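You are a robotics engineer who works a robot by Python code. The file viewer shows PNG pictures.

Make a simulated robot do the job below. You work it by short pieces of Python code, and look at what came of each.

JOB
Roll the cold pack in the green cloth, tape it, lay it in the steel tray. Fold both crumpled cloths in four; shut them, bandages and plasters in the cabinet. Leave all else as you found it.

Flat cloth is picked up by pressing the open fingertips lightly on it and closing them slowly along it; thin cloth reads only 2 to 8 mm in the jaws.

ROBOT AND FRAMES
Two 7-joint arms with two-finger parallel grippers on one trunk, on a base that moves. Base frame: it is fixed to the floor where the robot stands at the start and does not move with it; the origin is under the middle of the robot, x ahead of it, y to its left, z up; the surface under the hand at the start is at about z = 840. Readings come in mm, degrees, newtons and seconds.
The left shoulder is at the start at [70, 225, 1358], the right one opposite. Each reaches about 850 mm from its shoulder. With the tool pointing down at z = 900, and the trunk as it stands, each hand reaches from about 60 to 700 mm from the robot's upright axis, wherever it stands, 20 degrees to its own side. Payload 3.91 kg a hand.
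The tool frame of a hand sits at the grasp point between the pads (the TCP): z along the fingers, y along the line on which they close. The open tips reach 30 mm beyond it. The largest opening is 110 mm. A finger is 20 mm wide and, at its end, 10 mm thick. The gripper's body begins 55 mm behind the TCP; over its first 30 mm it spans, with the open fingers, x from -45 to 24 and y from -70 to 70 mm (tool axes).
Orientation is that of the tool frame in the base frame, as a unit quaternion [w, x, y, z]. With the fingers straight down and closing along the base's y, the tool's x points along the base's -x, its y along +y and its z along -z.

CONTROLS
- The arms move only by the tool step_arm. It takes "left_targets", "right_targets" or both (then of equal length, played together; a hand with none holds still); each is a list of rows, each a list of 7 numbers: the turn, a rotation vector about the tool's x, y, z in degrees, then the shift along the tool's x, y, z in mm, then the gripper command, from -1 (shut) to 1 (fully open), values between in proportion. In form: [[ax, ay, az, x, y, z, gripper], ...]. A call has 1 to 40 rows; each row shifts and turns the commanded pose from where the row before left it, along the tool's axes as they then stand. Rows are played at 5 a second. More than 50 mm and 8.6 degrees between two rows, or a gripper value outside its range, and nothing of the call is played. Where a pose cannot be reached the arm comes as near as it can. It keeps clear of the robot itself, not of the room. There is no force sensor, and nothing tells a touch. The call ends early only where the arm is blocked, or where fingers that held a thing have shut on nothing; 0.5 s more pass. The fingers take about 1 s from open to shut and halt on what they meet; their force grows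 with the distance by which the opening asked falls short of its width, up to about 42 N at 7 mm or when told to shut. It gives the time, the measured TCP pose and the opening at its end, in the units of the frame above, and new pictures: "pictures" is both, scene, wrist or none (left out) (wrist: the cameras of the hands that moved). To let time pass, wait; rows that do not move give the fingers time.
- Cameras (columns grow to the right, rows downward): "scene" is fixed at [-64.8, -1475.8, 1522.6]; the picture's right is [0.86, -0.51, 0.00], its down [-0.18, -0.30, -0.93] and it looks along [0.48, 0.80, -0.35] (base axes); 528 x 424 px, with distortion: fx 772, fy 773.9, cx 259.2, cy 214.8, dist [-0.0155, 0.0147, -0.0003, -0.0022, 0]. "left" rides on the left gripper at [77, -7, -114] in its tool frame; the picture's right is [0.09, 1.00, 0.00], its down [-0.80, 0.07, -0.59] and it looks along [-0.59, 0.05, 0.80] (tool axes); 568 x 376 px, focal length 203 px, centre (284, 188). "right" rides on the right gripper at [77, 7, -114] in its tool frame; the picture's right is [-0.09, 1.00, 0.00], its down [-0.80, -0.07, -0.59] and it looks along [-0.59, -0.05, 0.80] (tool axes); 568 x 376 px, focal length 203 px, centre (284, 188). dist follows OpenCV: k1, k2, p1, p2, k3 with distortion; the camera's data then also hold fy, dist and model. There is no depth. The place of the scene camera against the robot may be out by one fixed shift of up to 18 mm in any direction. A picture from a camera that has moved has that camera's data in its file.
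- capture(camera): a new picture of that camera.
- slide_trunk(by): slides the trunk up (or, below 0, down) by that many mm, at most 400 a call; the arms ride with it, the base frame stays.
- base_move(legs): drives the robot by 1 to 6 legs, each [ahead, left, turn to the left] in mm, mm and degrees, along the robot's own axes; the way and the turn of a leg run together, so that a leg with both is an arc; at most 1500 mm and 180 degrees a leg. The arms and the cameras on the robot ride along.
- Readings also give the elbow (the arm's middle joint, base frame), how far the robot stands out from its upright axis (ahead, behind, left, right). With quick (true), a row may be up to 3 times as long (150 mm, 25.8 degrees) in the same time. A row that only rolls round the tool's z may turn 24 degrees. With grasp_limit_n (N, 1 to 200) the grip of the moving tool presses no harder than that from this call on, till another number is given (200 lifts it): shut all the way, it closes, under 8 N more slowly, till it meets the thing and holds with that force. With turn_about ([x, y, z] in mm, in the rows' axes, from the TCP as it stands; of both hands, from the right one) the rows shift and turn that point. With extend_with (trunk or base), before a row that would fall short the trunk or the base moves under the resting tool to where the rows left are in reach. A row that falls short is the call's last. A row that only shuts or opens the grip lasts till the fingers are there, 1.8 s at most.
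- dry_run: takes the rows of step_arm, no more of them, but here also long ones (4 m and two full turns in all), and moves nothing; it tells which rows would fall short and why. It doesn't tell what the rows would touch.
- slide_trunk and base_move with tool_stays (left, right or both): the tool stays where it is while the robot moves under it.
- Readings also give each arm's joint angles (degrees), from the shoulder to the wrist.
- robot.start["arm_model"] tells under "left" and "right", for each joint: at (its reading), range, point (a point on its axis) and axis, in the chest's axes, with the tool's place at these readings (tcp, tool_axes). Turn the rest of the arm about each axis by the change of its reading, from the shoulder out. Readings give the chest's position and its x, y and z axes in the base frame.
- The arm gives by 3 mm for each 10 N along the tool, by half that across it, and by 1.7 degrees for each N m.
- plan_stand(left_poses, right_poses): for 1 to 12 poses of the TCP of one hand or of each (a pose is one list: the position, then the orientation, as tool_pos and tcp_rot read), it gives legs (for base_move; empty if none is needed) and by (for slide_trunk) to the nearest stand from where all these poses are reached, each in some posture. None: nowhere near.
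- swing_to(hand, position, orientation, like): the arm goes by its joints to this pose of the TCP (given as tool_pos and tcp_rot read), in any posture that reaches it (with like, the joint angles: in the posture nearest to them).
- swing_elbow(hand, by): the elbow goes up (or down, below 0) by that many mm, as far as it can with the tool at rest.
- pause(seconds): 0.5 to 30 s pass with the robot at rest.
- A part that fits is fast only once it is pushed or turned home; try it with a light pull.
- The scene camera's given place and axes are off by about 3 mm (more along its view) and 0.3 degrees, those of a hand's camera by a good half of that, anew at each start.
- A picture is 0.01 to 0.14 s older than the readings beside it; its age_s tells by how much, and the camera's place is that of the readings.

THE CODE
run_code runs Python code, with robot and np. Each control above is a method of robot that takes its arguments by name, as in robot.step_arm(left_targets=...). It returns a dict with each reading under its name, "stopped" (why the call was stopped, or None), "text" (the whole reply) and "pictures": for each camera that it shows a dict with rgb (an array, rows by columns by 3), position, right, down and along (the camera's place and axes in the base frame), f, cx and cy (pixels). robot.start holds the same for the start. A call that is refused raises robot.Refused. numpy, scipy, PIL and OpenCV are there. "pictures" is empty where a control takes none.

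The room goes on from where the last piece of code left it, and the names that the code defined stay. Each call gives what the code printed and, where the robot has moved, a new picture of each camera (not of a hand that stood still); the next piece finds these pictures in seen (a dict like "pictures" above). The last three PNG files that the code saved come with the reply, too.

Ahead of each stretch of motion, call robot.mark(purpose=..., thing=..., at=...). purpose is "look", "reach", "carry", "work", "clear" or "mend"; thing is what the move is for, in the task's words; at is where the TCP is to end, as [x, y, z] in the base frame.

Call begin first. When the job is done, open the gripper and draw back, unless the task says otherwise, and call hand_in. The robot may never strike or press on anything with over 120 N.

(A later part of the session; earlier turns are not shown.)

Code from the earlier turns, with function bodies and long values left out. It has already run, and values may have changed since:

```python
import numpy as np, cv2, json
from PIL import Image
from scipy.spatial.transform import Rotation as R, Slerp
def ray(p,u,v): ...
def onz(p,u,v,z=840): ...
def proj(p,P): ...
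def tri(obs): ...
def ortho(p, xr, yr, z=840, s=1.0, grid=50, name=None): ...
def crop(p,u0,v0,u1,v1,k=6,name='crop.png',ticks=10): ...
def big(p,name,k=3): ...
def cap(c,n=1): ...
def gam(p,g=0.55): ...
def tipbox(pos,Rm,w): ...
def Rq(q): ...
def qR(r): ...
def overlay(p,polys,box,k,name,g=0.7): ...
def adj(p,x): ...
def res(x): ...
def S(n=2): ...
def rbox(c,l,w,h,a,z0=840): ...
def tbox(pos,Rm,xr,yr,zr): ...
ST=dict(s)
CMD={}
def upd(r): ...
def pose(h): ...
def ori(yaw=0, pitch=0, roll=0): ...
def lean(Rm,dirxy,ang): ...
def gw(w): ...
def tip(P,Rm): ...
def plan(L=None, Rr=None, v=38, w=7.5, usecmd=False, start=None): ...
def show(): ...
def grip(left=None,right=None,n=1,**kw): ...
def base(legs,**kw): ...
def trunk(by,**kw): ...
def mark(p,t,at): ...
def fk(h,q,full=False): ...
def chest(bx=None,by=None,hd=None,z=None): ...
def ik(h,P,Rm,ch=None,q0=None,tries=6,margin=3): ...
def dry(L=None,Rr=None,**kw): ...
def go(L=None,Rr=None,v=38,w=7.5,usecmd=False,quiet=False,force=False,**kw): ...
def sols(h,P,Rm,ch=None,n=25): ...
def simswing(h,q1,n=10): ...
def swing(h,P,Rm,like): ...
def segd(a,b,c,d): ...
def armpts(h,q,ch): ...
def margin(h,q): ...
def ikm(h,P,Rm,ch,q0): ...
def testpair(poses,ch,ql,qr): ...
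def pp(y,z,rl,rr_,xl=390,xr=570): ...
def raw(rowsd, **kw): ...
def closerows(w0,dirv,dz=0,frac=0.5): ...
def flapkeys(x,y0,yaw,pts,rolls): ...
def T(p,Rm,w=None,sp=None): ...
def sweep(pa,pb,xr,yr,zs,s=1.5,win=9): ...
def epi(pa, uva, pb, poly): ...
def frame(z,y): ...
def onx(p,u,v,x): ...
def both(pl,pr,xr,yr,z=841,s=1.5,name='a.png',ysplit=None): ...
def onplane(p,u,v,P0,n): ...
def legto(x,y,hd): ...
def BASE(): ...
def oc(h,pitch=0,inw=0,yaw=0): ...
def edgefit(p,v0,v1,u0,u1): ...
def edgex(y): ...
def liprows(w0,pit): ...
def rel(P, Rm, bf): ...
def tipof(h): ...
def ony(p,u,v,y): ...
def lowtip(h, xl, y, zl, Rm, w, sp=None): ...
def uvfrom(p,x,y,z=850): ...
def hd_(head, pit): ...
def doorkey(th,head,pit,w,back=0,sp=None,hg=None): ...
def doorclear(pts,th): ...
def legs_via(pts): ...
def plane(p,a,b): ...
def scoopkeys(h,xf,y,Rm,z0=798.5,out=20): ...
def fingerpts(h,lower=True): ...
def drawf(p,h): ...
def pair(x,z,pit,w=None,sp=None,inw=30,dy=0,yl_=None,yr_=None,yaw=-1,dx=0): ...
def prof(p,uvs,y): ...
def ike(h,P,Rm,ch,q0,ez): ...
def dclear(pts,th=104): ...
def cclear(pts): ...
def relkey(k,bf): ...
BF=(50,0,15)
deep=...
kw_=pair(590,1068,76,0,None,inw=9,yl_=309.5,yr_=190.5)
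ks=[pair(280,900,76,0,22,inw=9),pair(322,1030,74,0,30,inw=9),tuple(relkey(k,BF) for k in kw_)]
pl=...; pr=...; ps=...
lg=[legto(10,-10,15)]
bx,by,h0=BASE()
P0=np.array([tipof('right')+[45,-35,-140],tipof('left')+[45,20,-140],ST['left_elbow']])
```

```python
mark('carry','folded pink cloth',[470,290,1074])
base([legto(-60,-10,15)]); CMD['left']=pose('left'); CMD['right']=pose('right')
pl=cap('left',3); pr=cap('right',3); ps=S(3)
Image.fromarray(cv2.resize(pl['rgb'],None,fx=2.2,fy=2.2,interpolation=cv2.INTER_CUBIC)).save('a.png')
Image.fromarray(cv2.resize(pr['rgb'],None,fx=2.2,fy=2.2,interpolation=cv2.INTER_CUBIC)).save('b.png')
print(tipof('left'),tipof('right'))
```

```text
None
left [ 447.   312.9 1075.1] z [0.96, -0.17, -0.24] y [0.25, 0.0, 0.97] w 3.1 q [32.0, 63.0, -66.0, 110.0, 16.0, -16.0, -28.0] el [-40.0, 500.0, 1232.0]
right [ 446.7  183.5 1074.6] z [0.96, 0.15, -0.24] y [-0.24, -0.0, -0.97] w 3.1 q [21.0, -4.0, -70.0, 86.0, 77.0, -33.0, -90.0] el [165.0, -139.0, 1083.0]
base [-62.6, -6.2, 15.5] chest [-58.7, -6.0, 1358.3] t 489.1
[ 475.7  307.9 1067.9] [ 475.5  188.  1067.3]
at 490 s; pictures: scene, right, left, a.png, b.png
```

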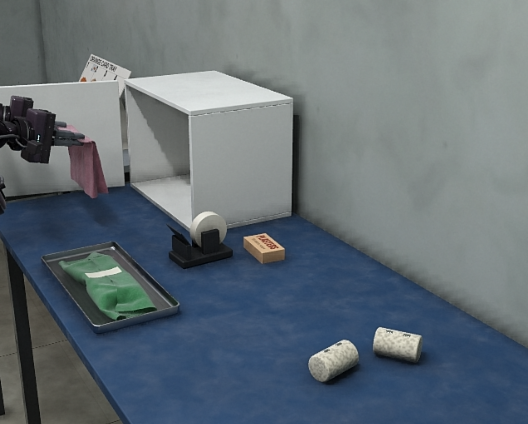

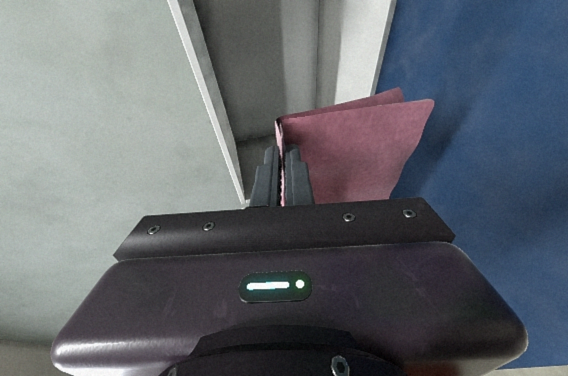

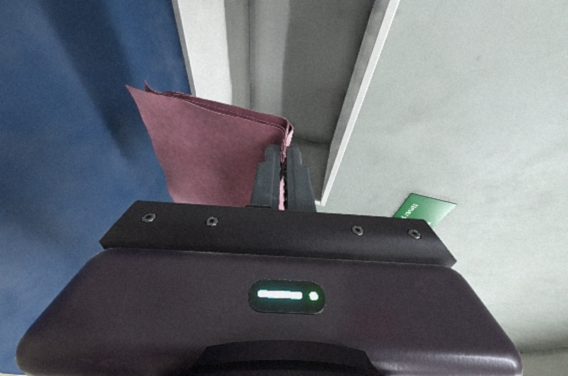

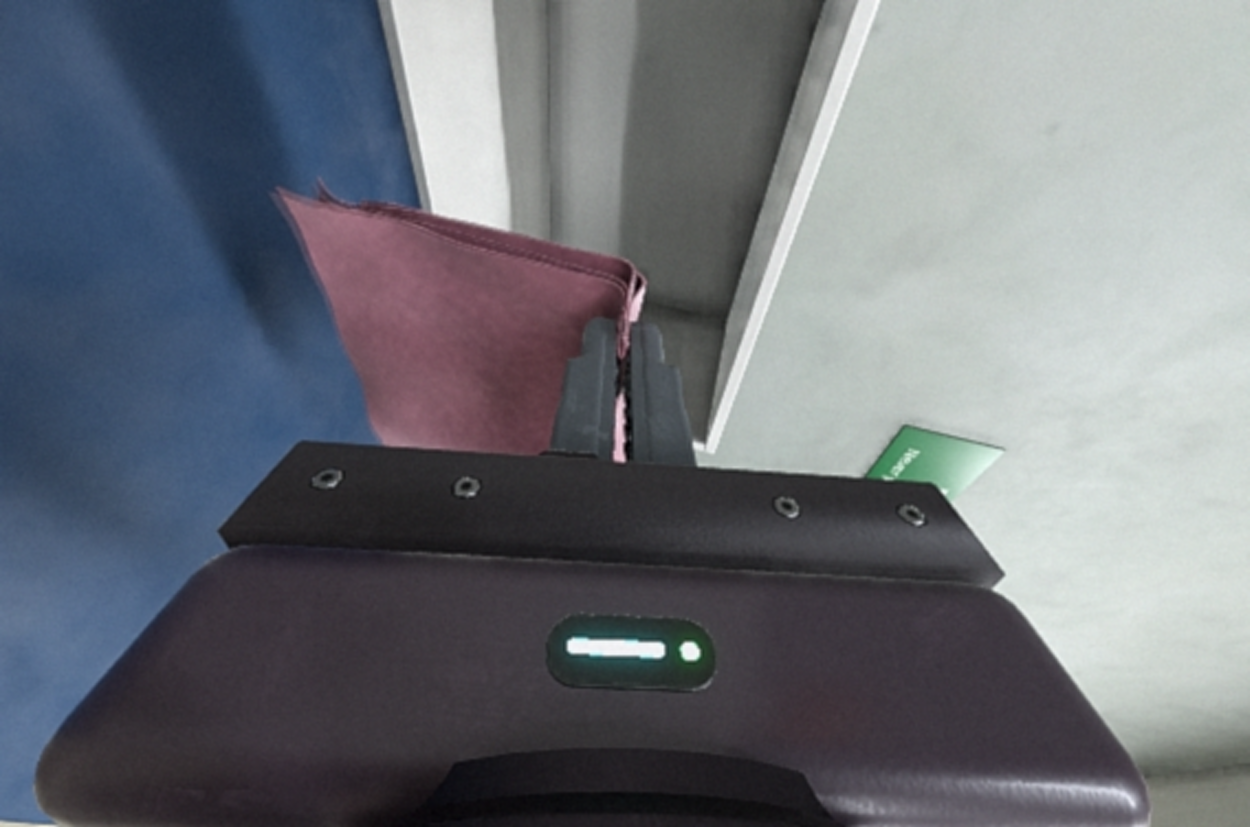

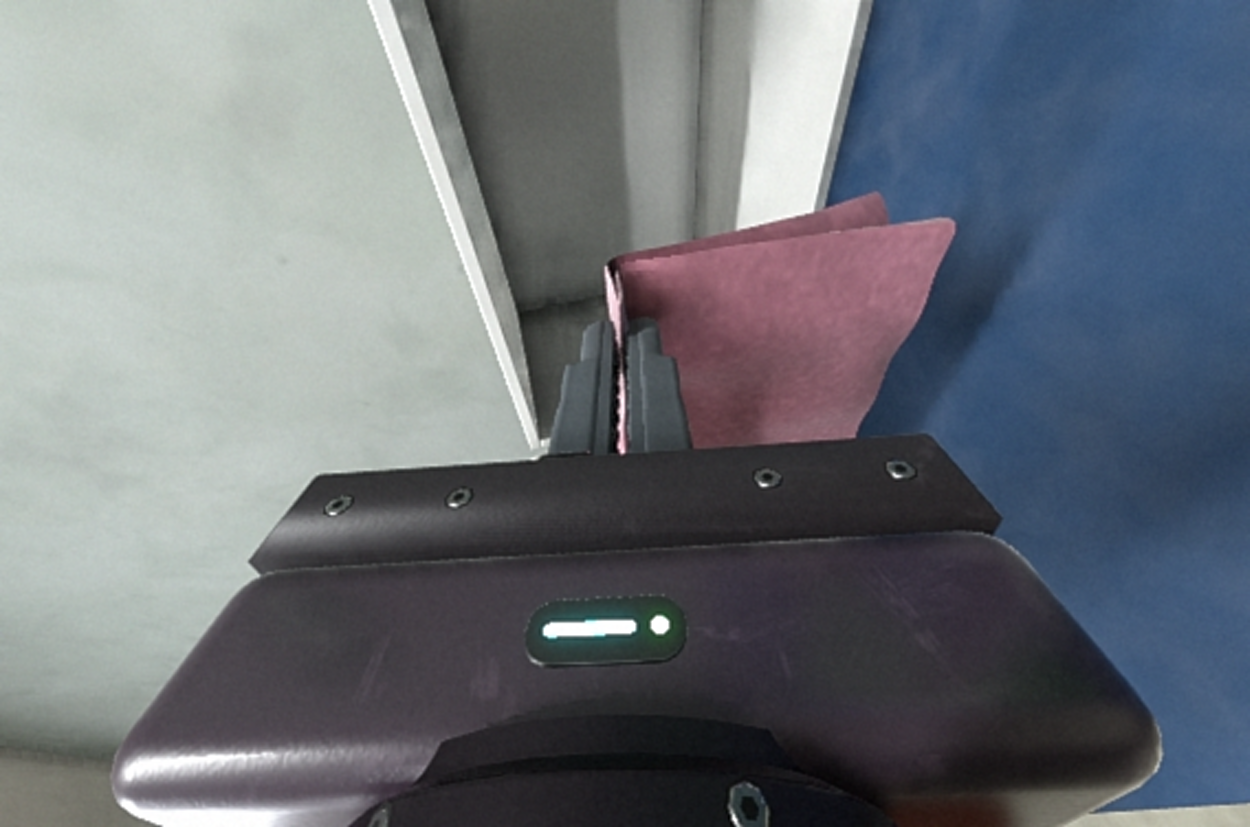

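```python
print('top right front',tri([(pl,324.5,205.8),(ps,189.7,110.5)]))
print('top left front',tri([(pr,243.4,204.5),(ps,122.5,79.3)]))
print('floor front',[onz(pl,*uv,848).round() for uv in [(175.5,2),(194.5,92)]],[onz(pr,*uv,848).round() for uv in [(391,2),(371.5,92)]])
print('floor bottom',[onz(pl,*uv,840).round() for uv in [(172.3,2),(191.3,92)]],[onz(pr,*uv,840).round() for uv in [(396,2),(375.5,92)]])
print('floor back',[onz(pl,*uv,848).round() for uv in [(249.5,5),(251,100)]],[onz(pr,*uv,848).round() for uv in [(319,5),(315.5,105)]])
print('back right vertical',onx(pl,300,139,937),'back left',onx(pr,260,138,945))
print('scene floor',onz(ps,130,182.5,848),onz(ps,189,174,848),onz(ps,190,230,848))
print('top front edge',[onx(pl,*uv,676).round() for uv in [(399,2),(390,2)]],[onx(pr,*uv,674).round() for uv in [(167.5,2),(177,2)]])
```

```text
top right front (array([ 678. ,   39.5, 1137.4]), [array([-0.3, -0. ]), array([ 0. , -0.3])])
top left front (array([ 686.1,  456.4, 1137.8]), [array([ 0.1, -0.1]), array([-0.1, -0.1])])
floor front [array([681., 372., 848.]), array([679., 250., 848.])] [array([687., 124., 848.]), array([688., 248., 848.])]
floor bottom [array([685., 371., 840.]), array([681., 248., 840.])] [array([686., 124., 840.]), array([687., 249., 840.])]
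floor back [array([956., 356., 848.]), array([948., 133., 848.])] [array([958., 135., 848.]), array([966., 380., 848.])]
back right vertical [ 937.    41.6 1022.7] back left [ 945.   442.6 1048.6]
scene floor [689.  459.7 848. ] [863.3 441.8 848. ] [673.6  53.  848. ]
top front edge [array([ 676.,  402., 1137.]), array([ 676.,  401., 1128.])] [array([ 674.,   95., 1141.]), array([ 674.,   96., 1131.])]
at 490 s; pictures: none, as the robot has not moved
```

```python
mark('carry','folded pink cloth',[655,313,1074])
base([legto(148,-5,15.5)]); CMD['left']=pose('left'); CMD['right']=pose('right')
print(tipof('left'),tipof('right'))
yl,yr=306.5,186.7
lay=[pair(x,z,p,0,sp,inw=9) for x,z,p,sp in [(745,1025,81,22),(820,1008,83,22),(886,999,83,14),(866,984,82,14),(822,968,78,18),(772,935,70,18),(737,896,58,16),(719,866,49,12)]]
dry(L=[k[0] for k in lay],Rr=[k[1] for k in lay],usecmd=True)
```

```text
None
left [ 657.1  315.5 1074.6] z [0.96, -0.17, -0.24] y [0.25, 0.0, 0.97] w 3.1 q [32.0, 63.0, -66.0, 110.0, 16.0, -16.0, -28.0] el [169.0, 501.0, 1233.0]
right [ 657.1  185.7 1074.4] z [0.96, 0.15, -0.24] y [-0.24, -0.0, -0.97] w 3.1 q [21.0, -4.0, -70.0, 86.0, 77.0, -33.0, -90.0] el [375.0, -139.0, 1083.0]
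base [148.3, -7.4, 15.4] chest [152.0, -3.5, 1358.3] t 492.3
[ 685.8  310.5 1067.4] [ 685.9  190.2 1067.2]
26 rows: every row is in reach
at 493 s; pictures: scene, right, left
```

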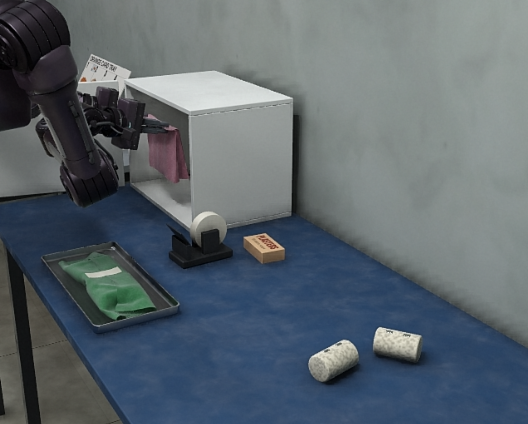

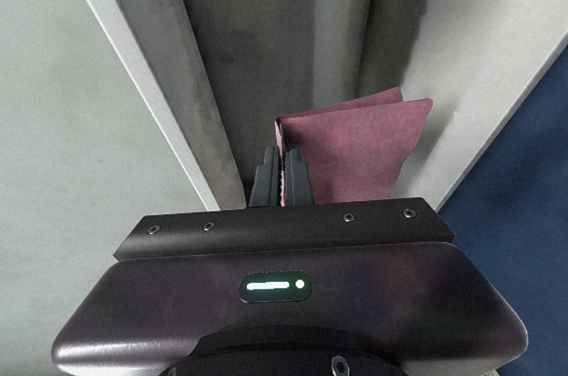

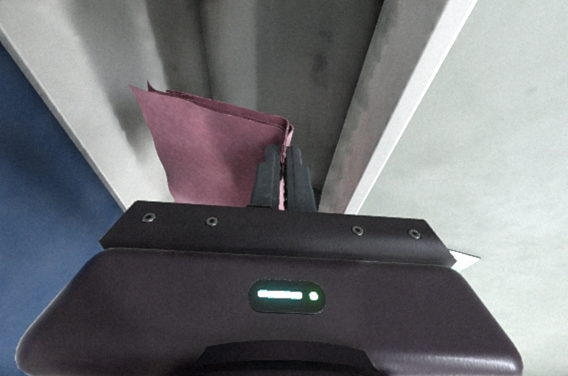

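```python
mark('carry','folded pink cloth',lay[2][0][0])
go(L=[k[0] for k in lay[:3]],Rr=[k[1] for k in lay[:3]],usecmd=True); show()
print(tipof('left'),tipof('right'))
ch=chest(); print('clear',dclear(armpts('left',ST['left_joint angles'],ch)),cclear(armpts('right',ST['right_joint angles'],ch)))
pl=cap('left',3); pr=cap('right',3); ps=S(3)
Image.fromarray(cv2.resize(pl['rgb'],None,fx=2.2,fy=2.2,interpolation=cv2.INTER_CUBIC)).save('a.png')
Image.fromarray(cv2.resize(pr['rgb'],None,fx=2.2,fy=2.2,interpolation=cv2.INTER_CUBIC)).save('b.png')
```

```text
left 13 rows; at [ 857.8  311.4 1002.8] err [ 0.1 -0.3  0.2] ang 0.2 w 3.1
right 13 rows; at [ 854.7  181.3 1002.4] err [-0.8 -1.2 -0.2] ang 0.4 w 3.1
left [ 857.8  311.4 1002.8] z [0.98, -0.17, -0.12] y [0.12, -0.0, 0.99] w 3.1 q [46.0, 21.0, -67.0, 47.0, 13.0, 9.0, -32.0] el [337.0, 371.0, 1166.0]
right [ 854.7  181.3 1002.4] z [0.98, 0.13, -0.12] y [-0.12, -0.0, -0.99] w 3.1 q [39.0, -12.0, -55.0, 34.0, 48.0, -13.0, -55.0] el [440.0, -78.0, 1141.0]
base [148.3, -7.4, 15.4] chest [153.7, -4.0, 1358.0] t 497.5
[887.1 306.2 999.1] [884.2 185.3 998.7]
clear 105 106
at 498 s; pictures: scene, right, left, a.png, b.png
```

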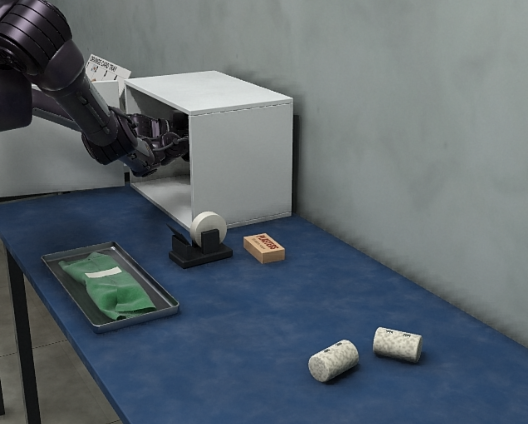

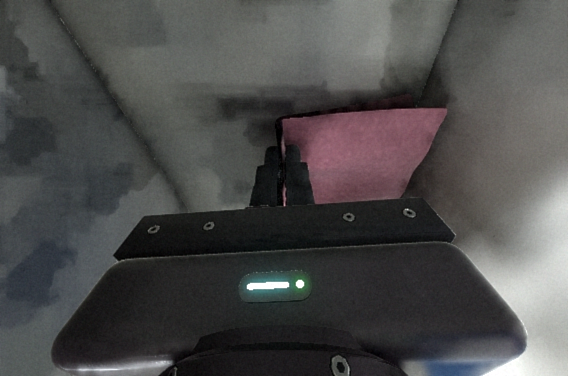

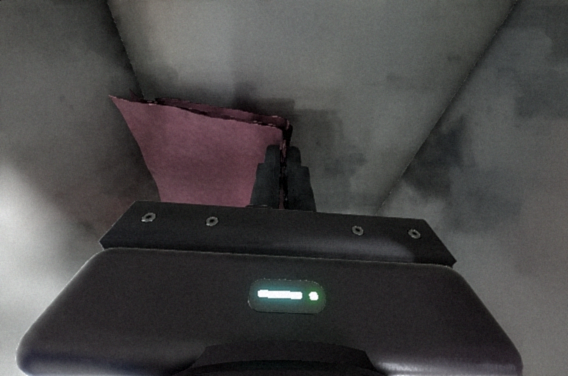

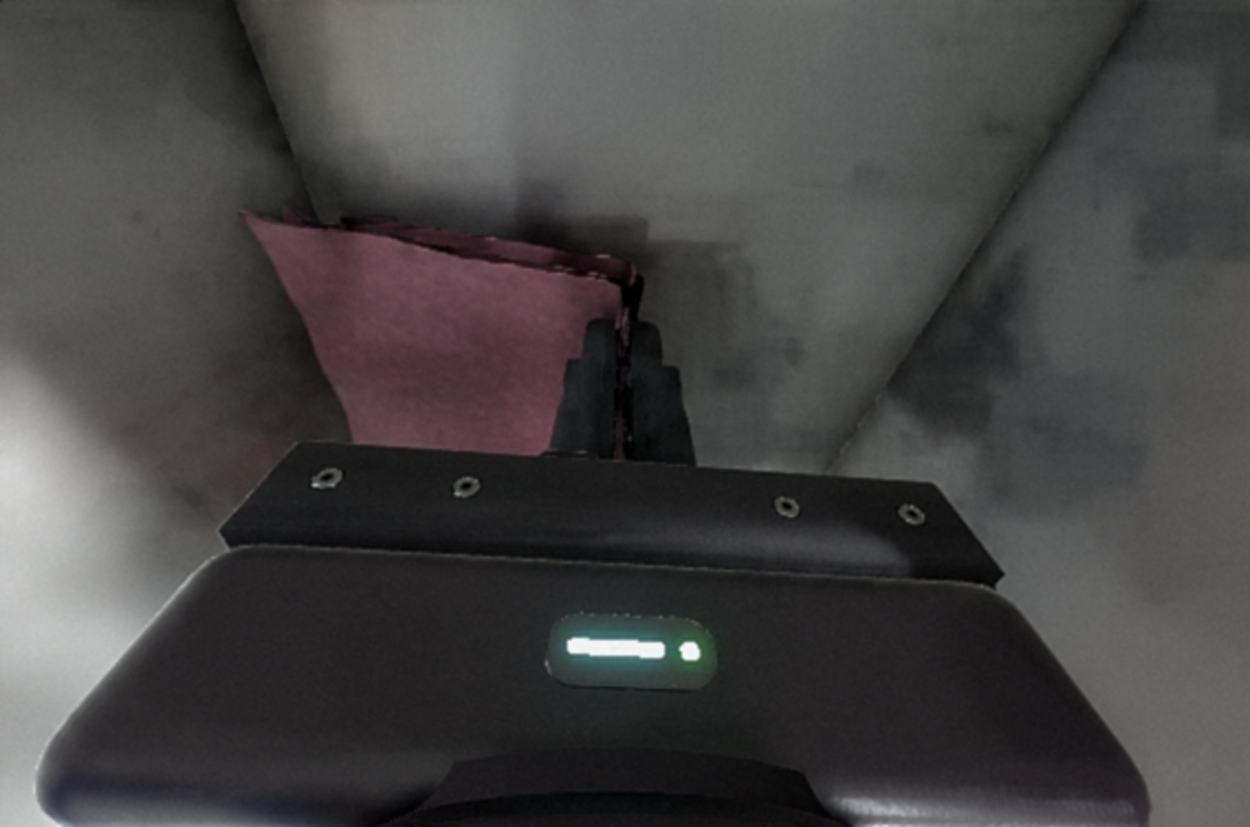

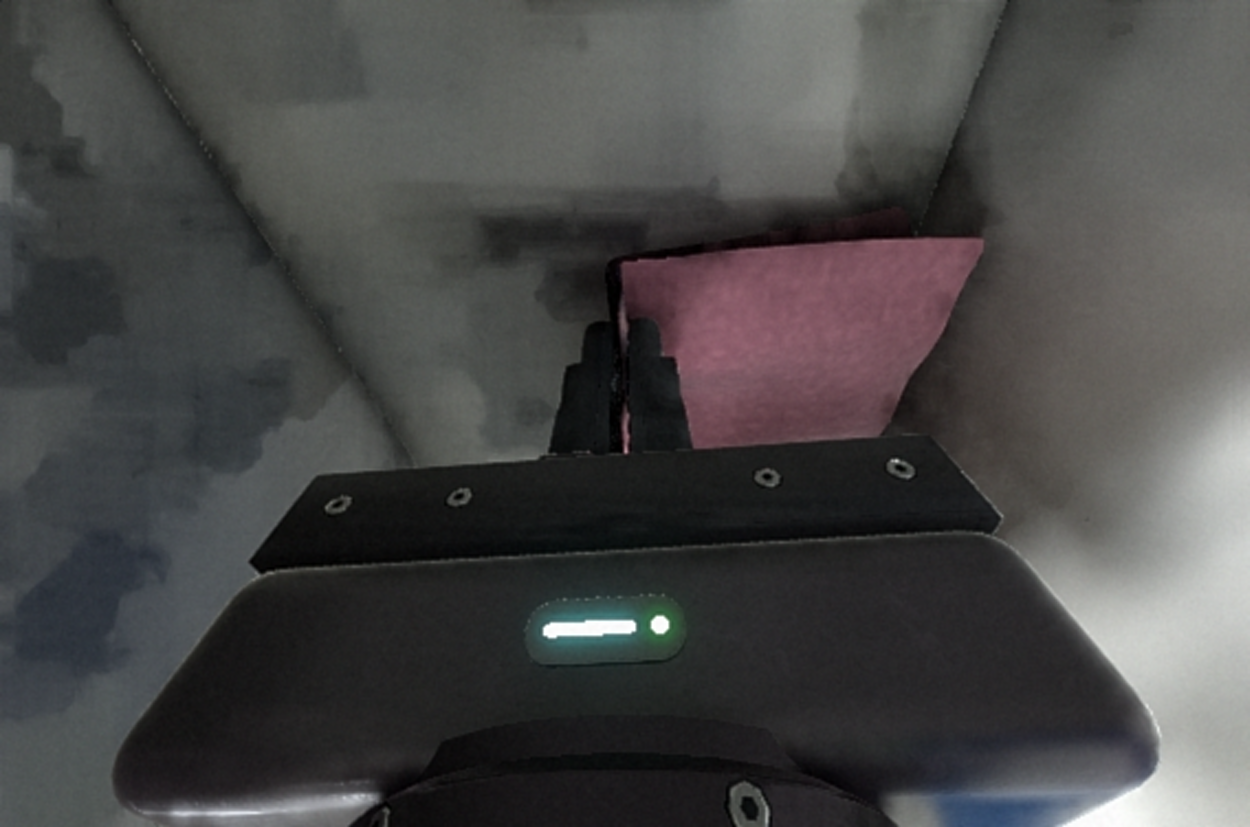

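```python
print(ony(pl,110,96,335),ony(pr,447,108.5,160))
mark('carry','folded pink cloth',lay[-1][0][0])
go(L=[k[0] for k in lay[3:6]],Rr=[k[1] for k in lay[3:6]],usecmd=True); show()
pl=cap('left',3); pr=cap('right',3); ps=S(3)
Image.fromarray(cv2.resize(pl['rgb'],None,fx=2.2,fy=2.2,interpolation=cv2.INTER_CUBIC)).save('a.png')
Image.fromarray(cv2.resize(pr['rgb'],None,fx=2.2,fy=2.2,interpolation=cv2.INTER_CUBIC)).save('b.png')
```

```text
[892.1 335.  865.9] [877.4 160.  882.6]
left 9 rows; at [745.2 311.4 946.2] err [-0.  -0.3  1.1] ang 0.3 w 3.1
right 9 rows; at [742.7 180.8 946.1] err [-0.4 -1.7  1. ] ang 0.3 w 3.1
left [745.2 311.4 946.2] z [0.93, -0.17, -0.34] y [0.34, -0.01, 0.94] w 3.1 q [36.0, 39.0, -70.0, 75.0, 10.0, -5.0, -30.0] el [254.0, 436.0, 1165.0]
right [742.7 180.8 946.1] z [0.93, 0.14, -0.34] y [-0.34, 0.0, -0.94] w 3.1 q [23.0, -7.0, -58.0, 58.0, 53.0, -26.0, -65.0] el [383.0, -121.0, 1091.0]
base [148.3, -7.4, 15.4] chest [152.5, -3.6, 1358.1] t 500.7
at 501 s; pictures: scene, right, left, a.png, b.png
```

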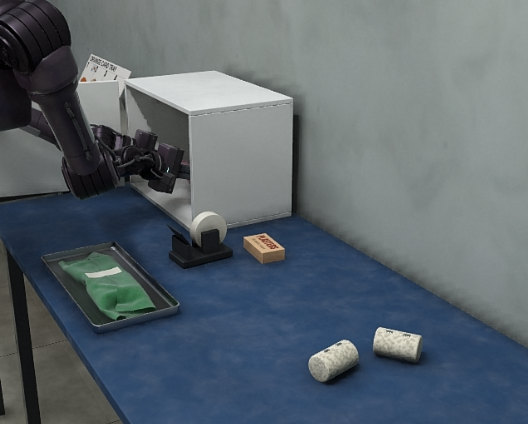

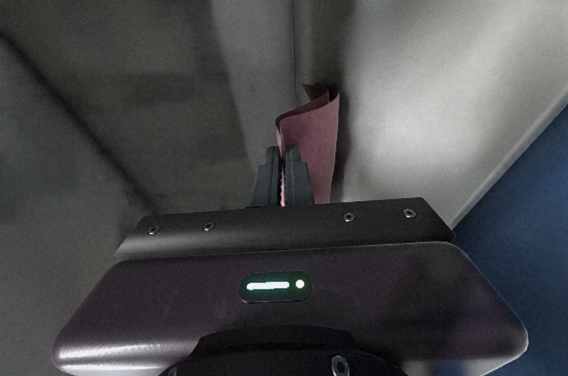

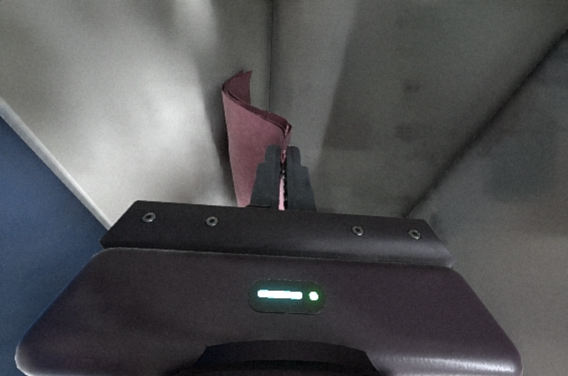

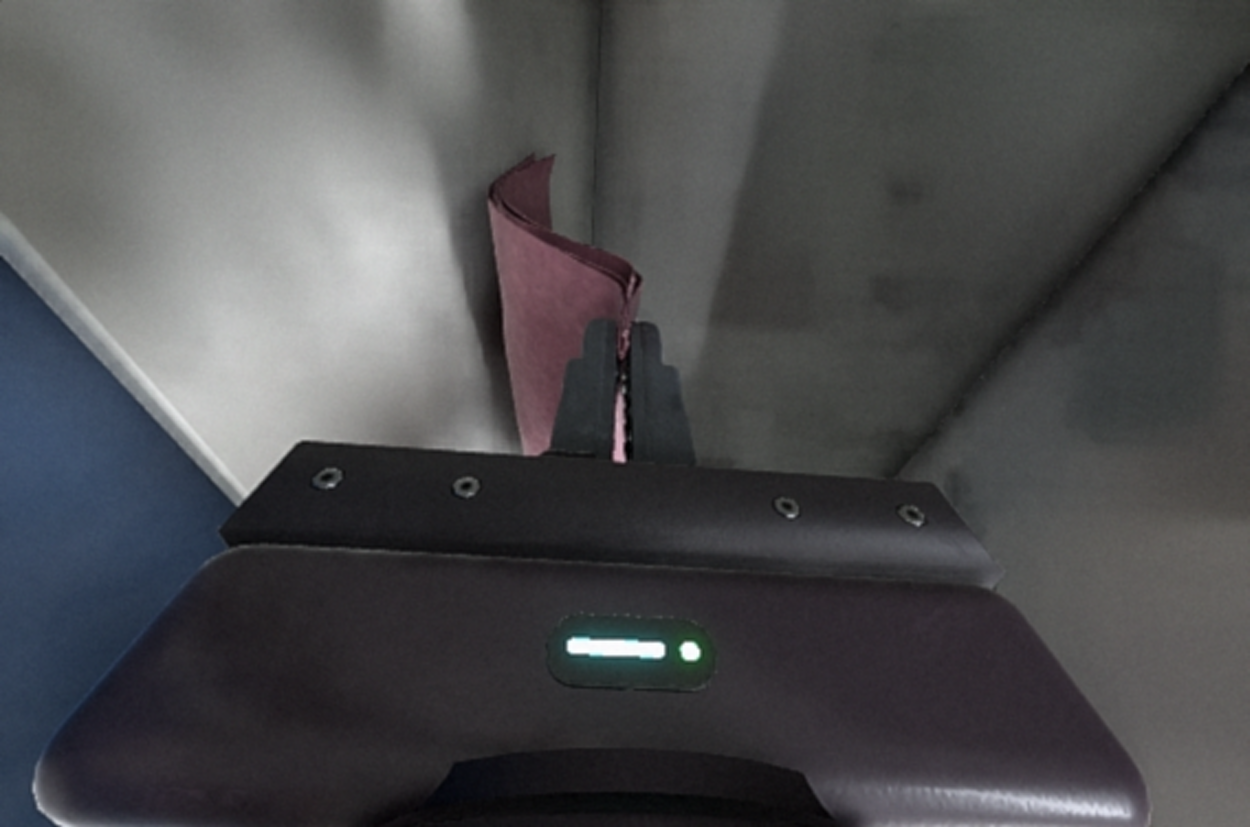

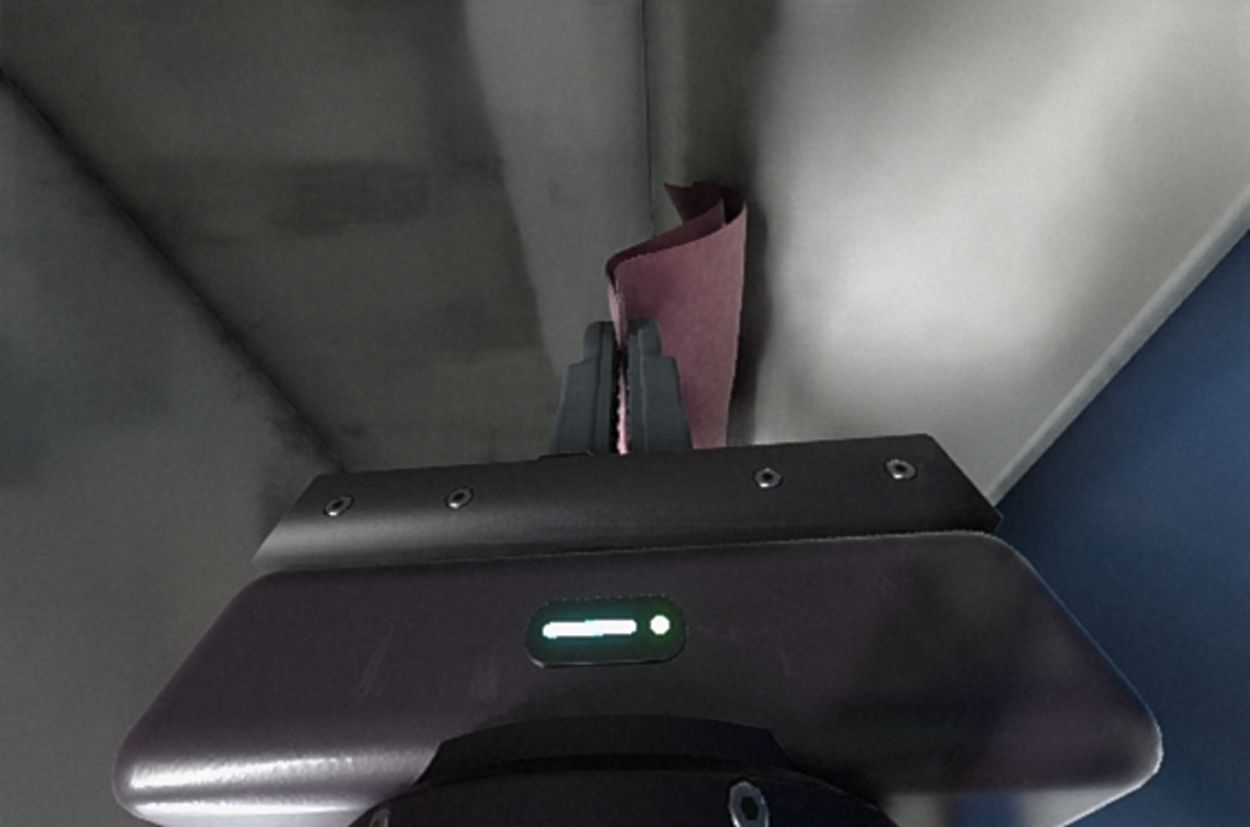

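```python
go(L=[k[0] for k in lay[6:]],Rr=[k[1] for k in lay[6:]],usecmd=True)
out=[pair(x,z,p,w,sp,inw=9) for x,z,p,w,sp in [(718,868,49,20,8),(708,873,49,24,10),(682,892,49,26,18),(640,945,50,30,30)]]
mark('clear','folded pink cloth',out[-1][0][0])
grip(left=14,right=14)
go(L=[k[0] for k in out],Rr=[k[1] for k in out],usecmd=True); show()
pl=cap('left',3); pr=cap('right',3); ps=S(3)
Image.fromarray(cv2.resize(pl['rgb'],None,fx=2.2,fy=2.2,interpolation=cv2.INTER_CUBIC)).save('a.png')
Image.fromarray(cv2.resize(pr['rgb'],None,fx=2.2,fy=2.2,interpolation=cv2.INTER_CUBIC)).save('b.png')
both(pl,pr,(640,960),(90,410),853,3,'c.png')
```

```text
left 7 rows; at [697.9 312.2 886.1] err [0.2 0.6 0.7] ang 0.2 w 3.1
right 7 rows; at [695.3 181.7 885.7] err [-0.3 -0.7  0.3] ang 0.3 w 3.1
grip 14.0 14.3 None
left 8 rows; at [618.9 311.8 964.2] err [0.5 0.2 0.2] ang 0.4 w 28.7
right 8 rows; at [616.  181.9 964.9] err [-0.2 -0.5  0.9] ang 0.5 w 28.3
left [618.9 311.8 964.2] z [0.75, -0.17, -0.64] y [0.65, -0.01, 0.76] w 28.7 q [34.0, 61.0, -68.0, 106.0, -11.0, -22.0, -15.0] el [182.0, 498.0, 1228.0]
right [616.  181.9 964.9] z [0.75, 0.14, -0.64] y [-0.65, 0.01, -0.76] w 28.3 q [17.0, -3.0, -68.0, 84.0, 69.0, -55.0, -79.0] el [359.0, -148.0, 1075.0]
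base [148.2, -7.4, 15.4] chest [151.1, -3.3, 1358.1] t 510.6
at 511 s; pictures: scene, right, left, a.png, b.png, c.png
```

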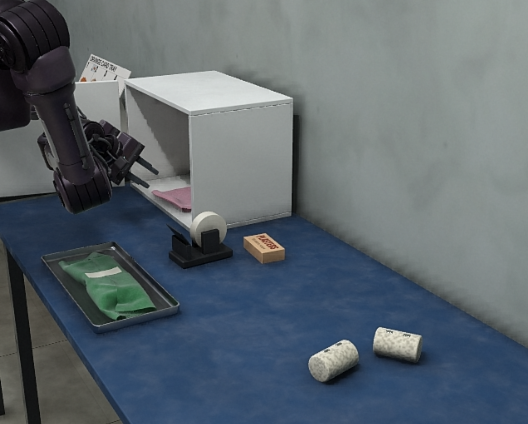

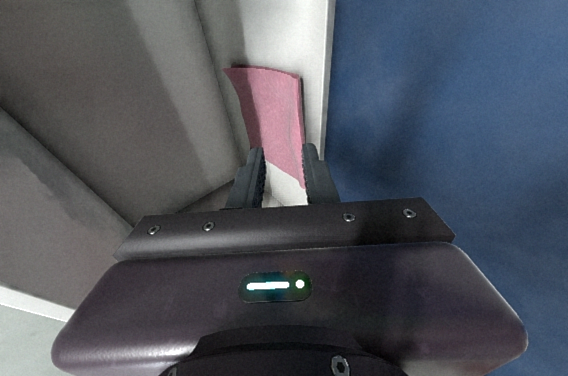

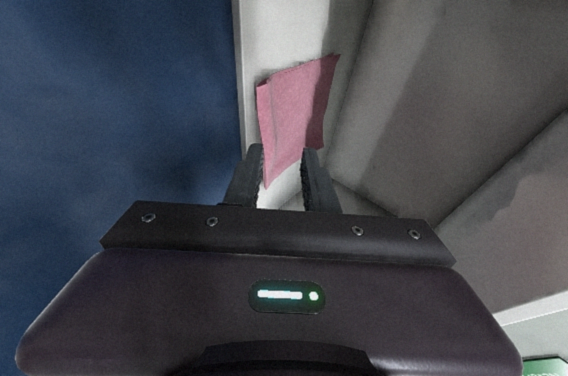

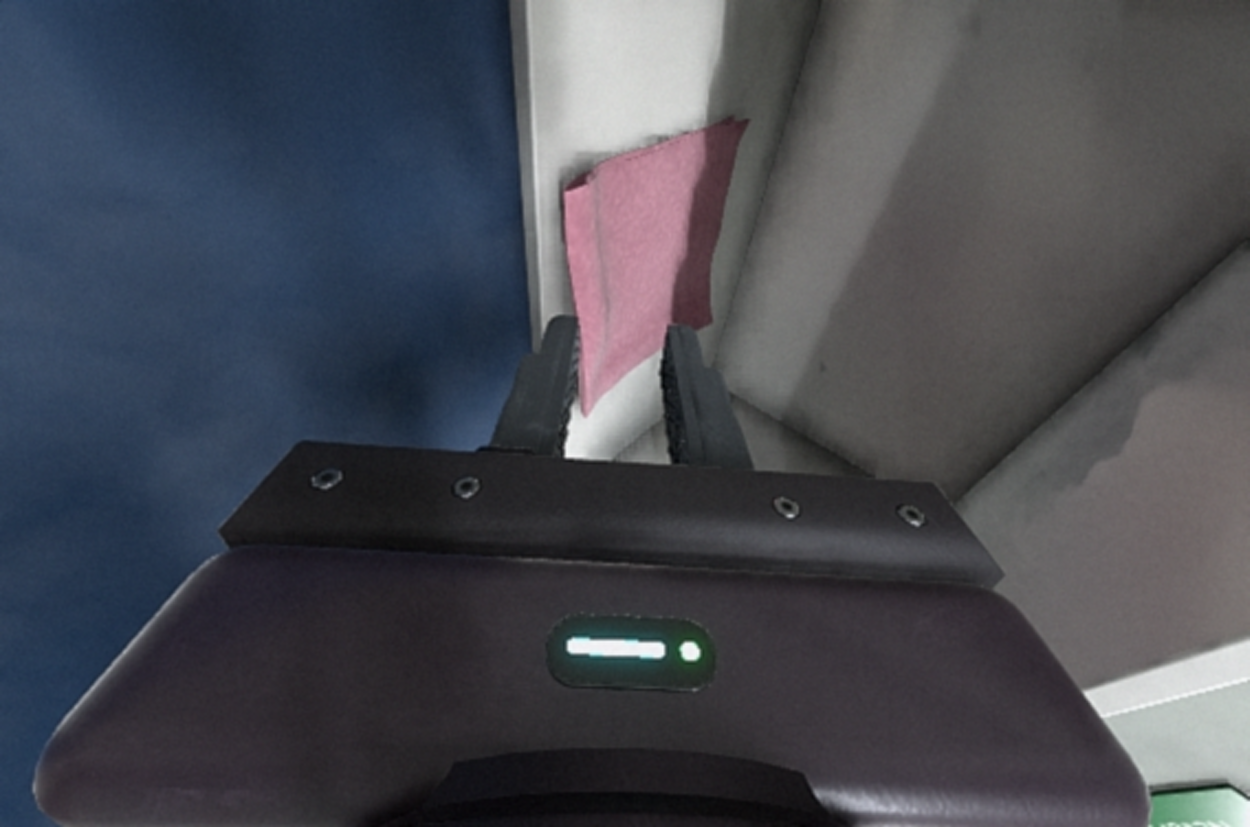

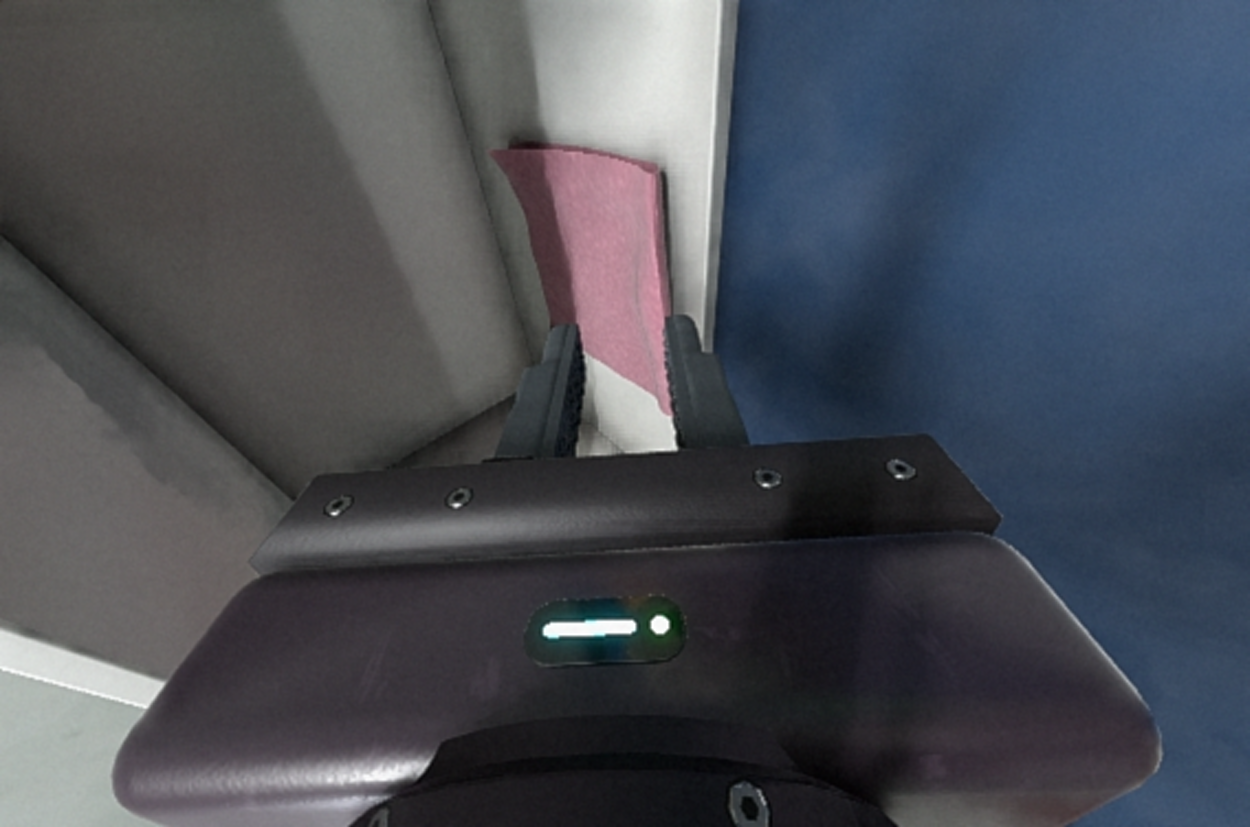

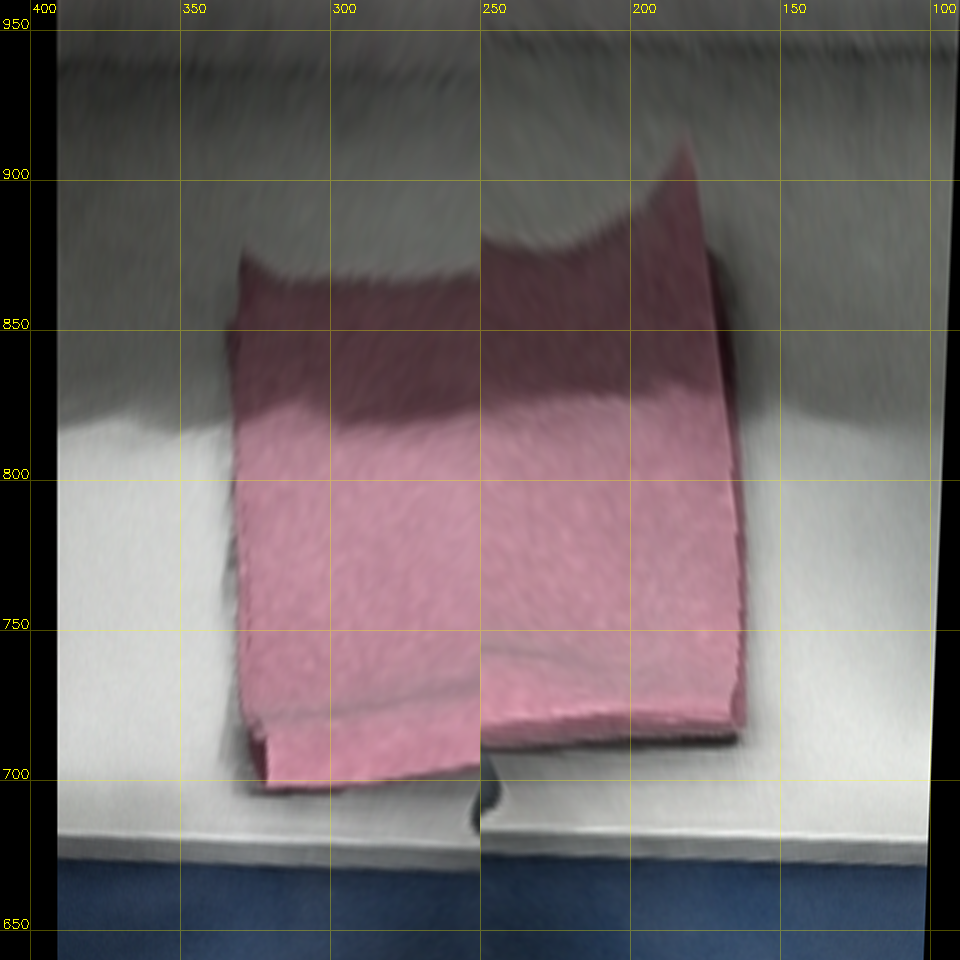

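```python
lg=legs_via([(-60,-150,10),(-150,-915,-1)]); print(lg)
mark('reach','folded white cloth',[340,-750,964])
base(lg); CMD['left']=pose('left'); CMD['right']=pose('right')
pl=cap('left',3); pr=cap('right',3)
Image.fromarray(cv2.resize(pl['rgb'],None,fx=2.2,fy=2.2,interpolation=cv2.INTER_CUBIC)).save('a.png')
Image.fromarray(cv2.resize(pr['rgb'],None,fx=2.2,fy=2.2,interpolation=cv2.INTER_CUBIC)).save('b.png')
```

```text
[[-234.54315795922852, -93.37380097636519, -5.4], [-149.97398914840937, -756.7420953383134, -11.0]]
None
left [ 390.5 -711.1  963.6] z [0.68, -0.36, -0.63] y [0.62, -0.18, 0.77] w 28.7 q [34.0, 61.0, -68.0, 106.0, -10.0, -22.0, -15.0] el [16.0, -419.0, 1228.0]
right [ 354.1 -836.7  963.9] z [0.77, -0.06, -0.63] y [-0.62, 0.17, -0.77] w 28.3 q [17.0, -3.0, -68.0, 83.0, 69.0, -54.0, -78.0] el [20.0, -1090.0, 1075.0]
base [-147.6, -900.1, 0.6] chest [-142.9, -894.8, 1358.1] t 516.3
at 516 s; pictures: scene, right, left, a.png, b.png
```

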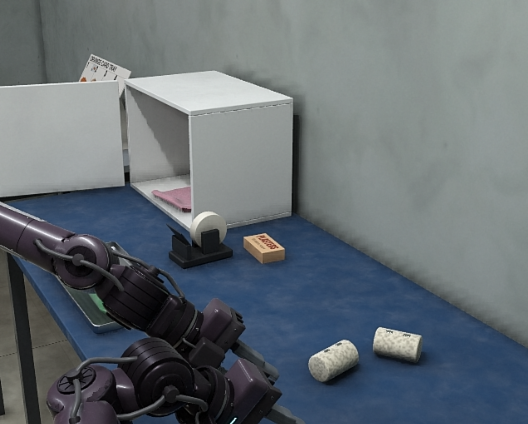

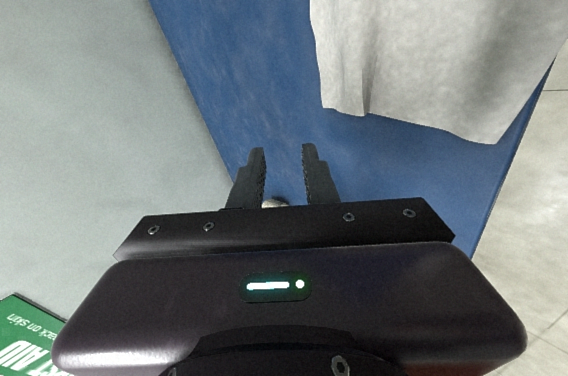

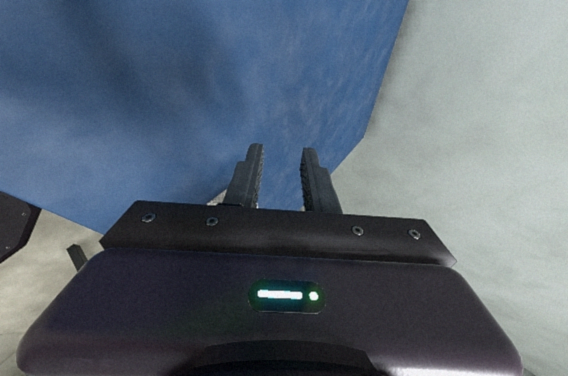

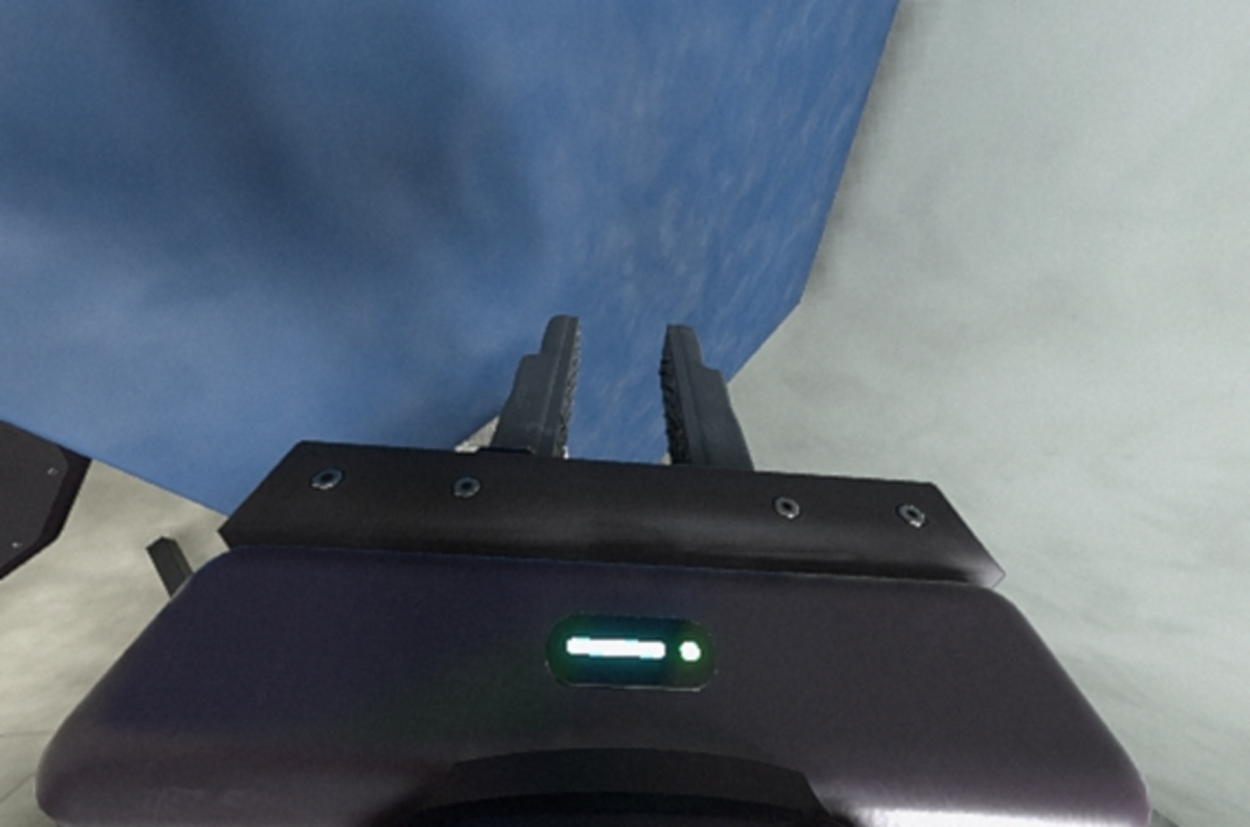

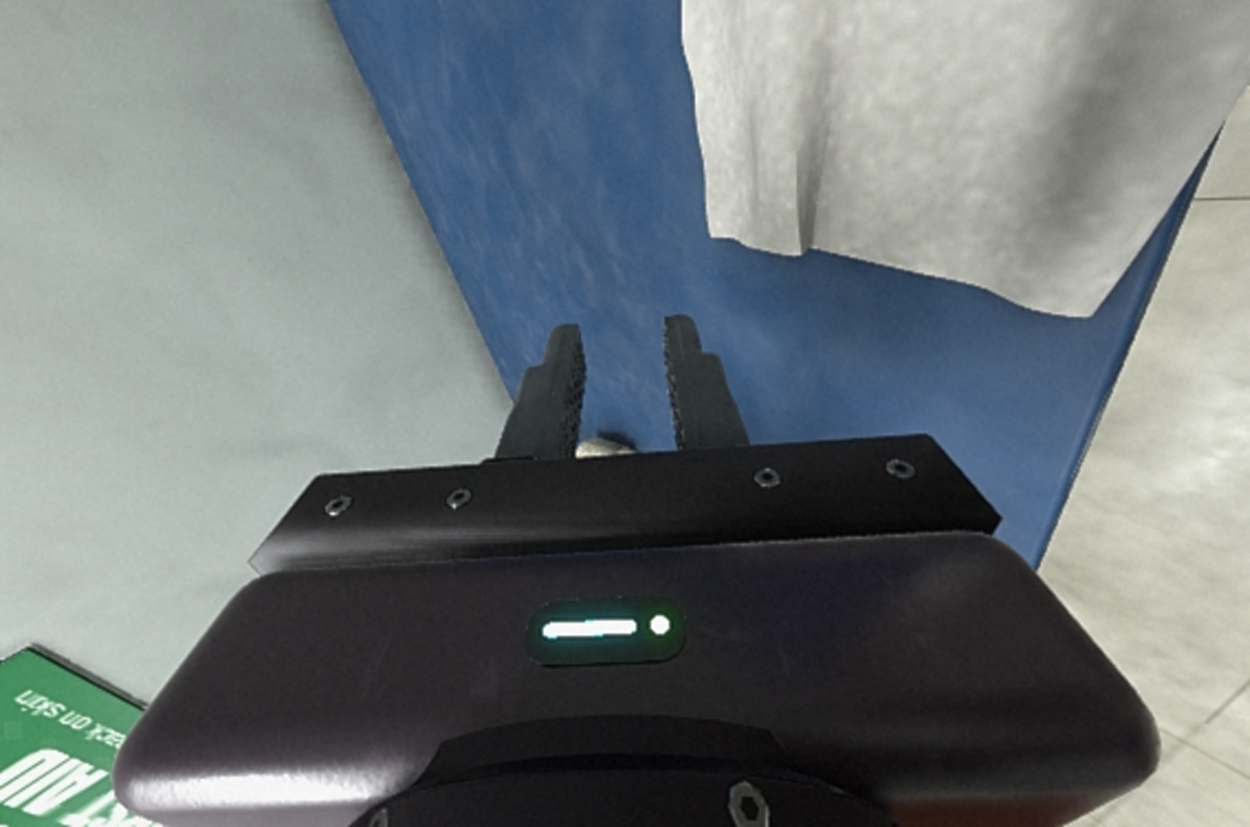

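```python
ortho(pr,(220,470),(-1040,-780),846,3.5,50,'c.png')
yl,yr=-835,-962
ks=[pair(262,925,48,60,None,inw=9)]
mark('reach','folded white cloth',ks[-1][0][0])
go(L=[k[0] for k in ks],Rr=[k[1] for k in ks],usecmd=True); show()
pl=cap('left',3); pr=cap('right',3)
Image.fromarray(np.concatenate([ortho(pl,(210,470),(-1040,-780),848,2.6,50),ortho(pr,(210,470),(-1040,-780),848,2.6,50)],1)).save('a.png')
```

```text
left 7 rows; at [ 240.7 -831.9  945.1] err [-0.4 -2.   0.3] ang 0.2 w 59.5
right 7 rows; at [ 238.9 -968.2  944.7] err [-0.  -1.9 -0.1] ang 0.3 w 60.2
left [ 240.7 -831.9  945.1] z [0.73, -0.17, -0.66] y [0.67, -0.01, 0.74] w 59.5 q [22.0, 44.0, -90.0, 120.0, 47.0, -55.0, -48.0] el [6.0, -479.0, 1145.0]
right [ 238.9 -968.2  944.7] z [0.74, 0.15, -0.66] y [-0.67, 0.02, -0.74] w 60.2 q [-3.0, 36.0, -64.0, 120.0, 47.0, -48.0, -66.0] el [-79.0, -1286.0, 1105.0]
base [-147.6, -900.4, 0.6] chest [-144.7, -898.8, 1357.6] t 518.8
at 519 s; pictures: scene, right, left, c.png, a.png
```

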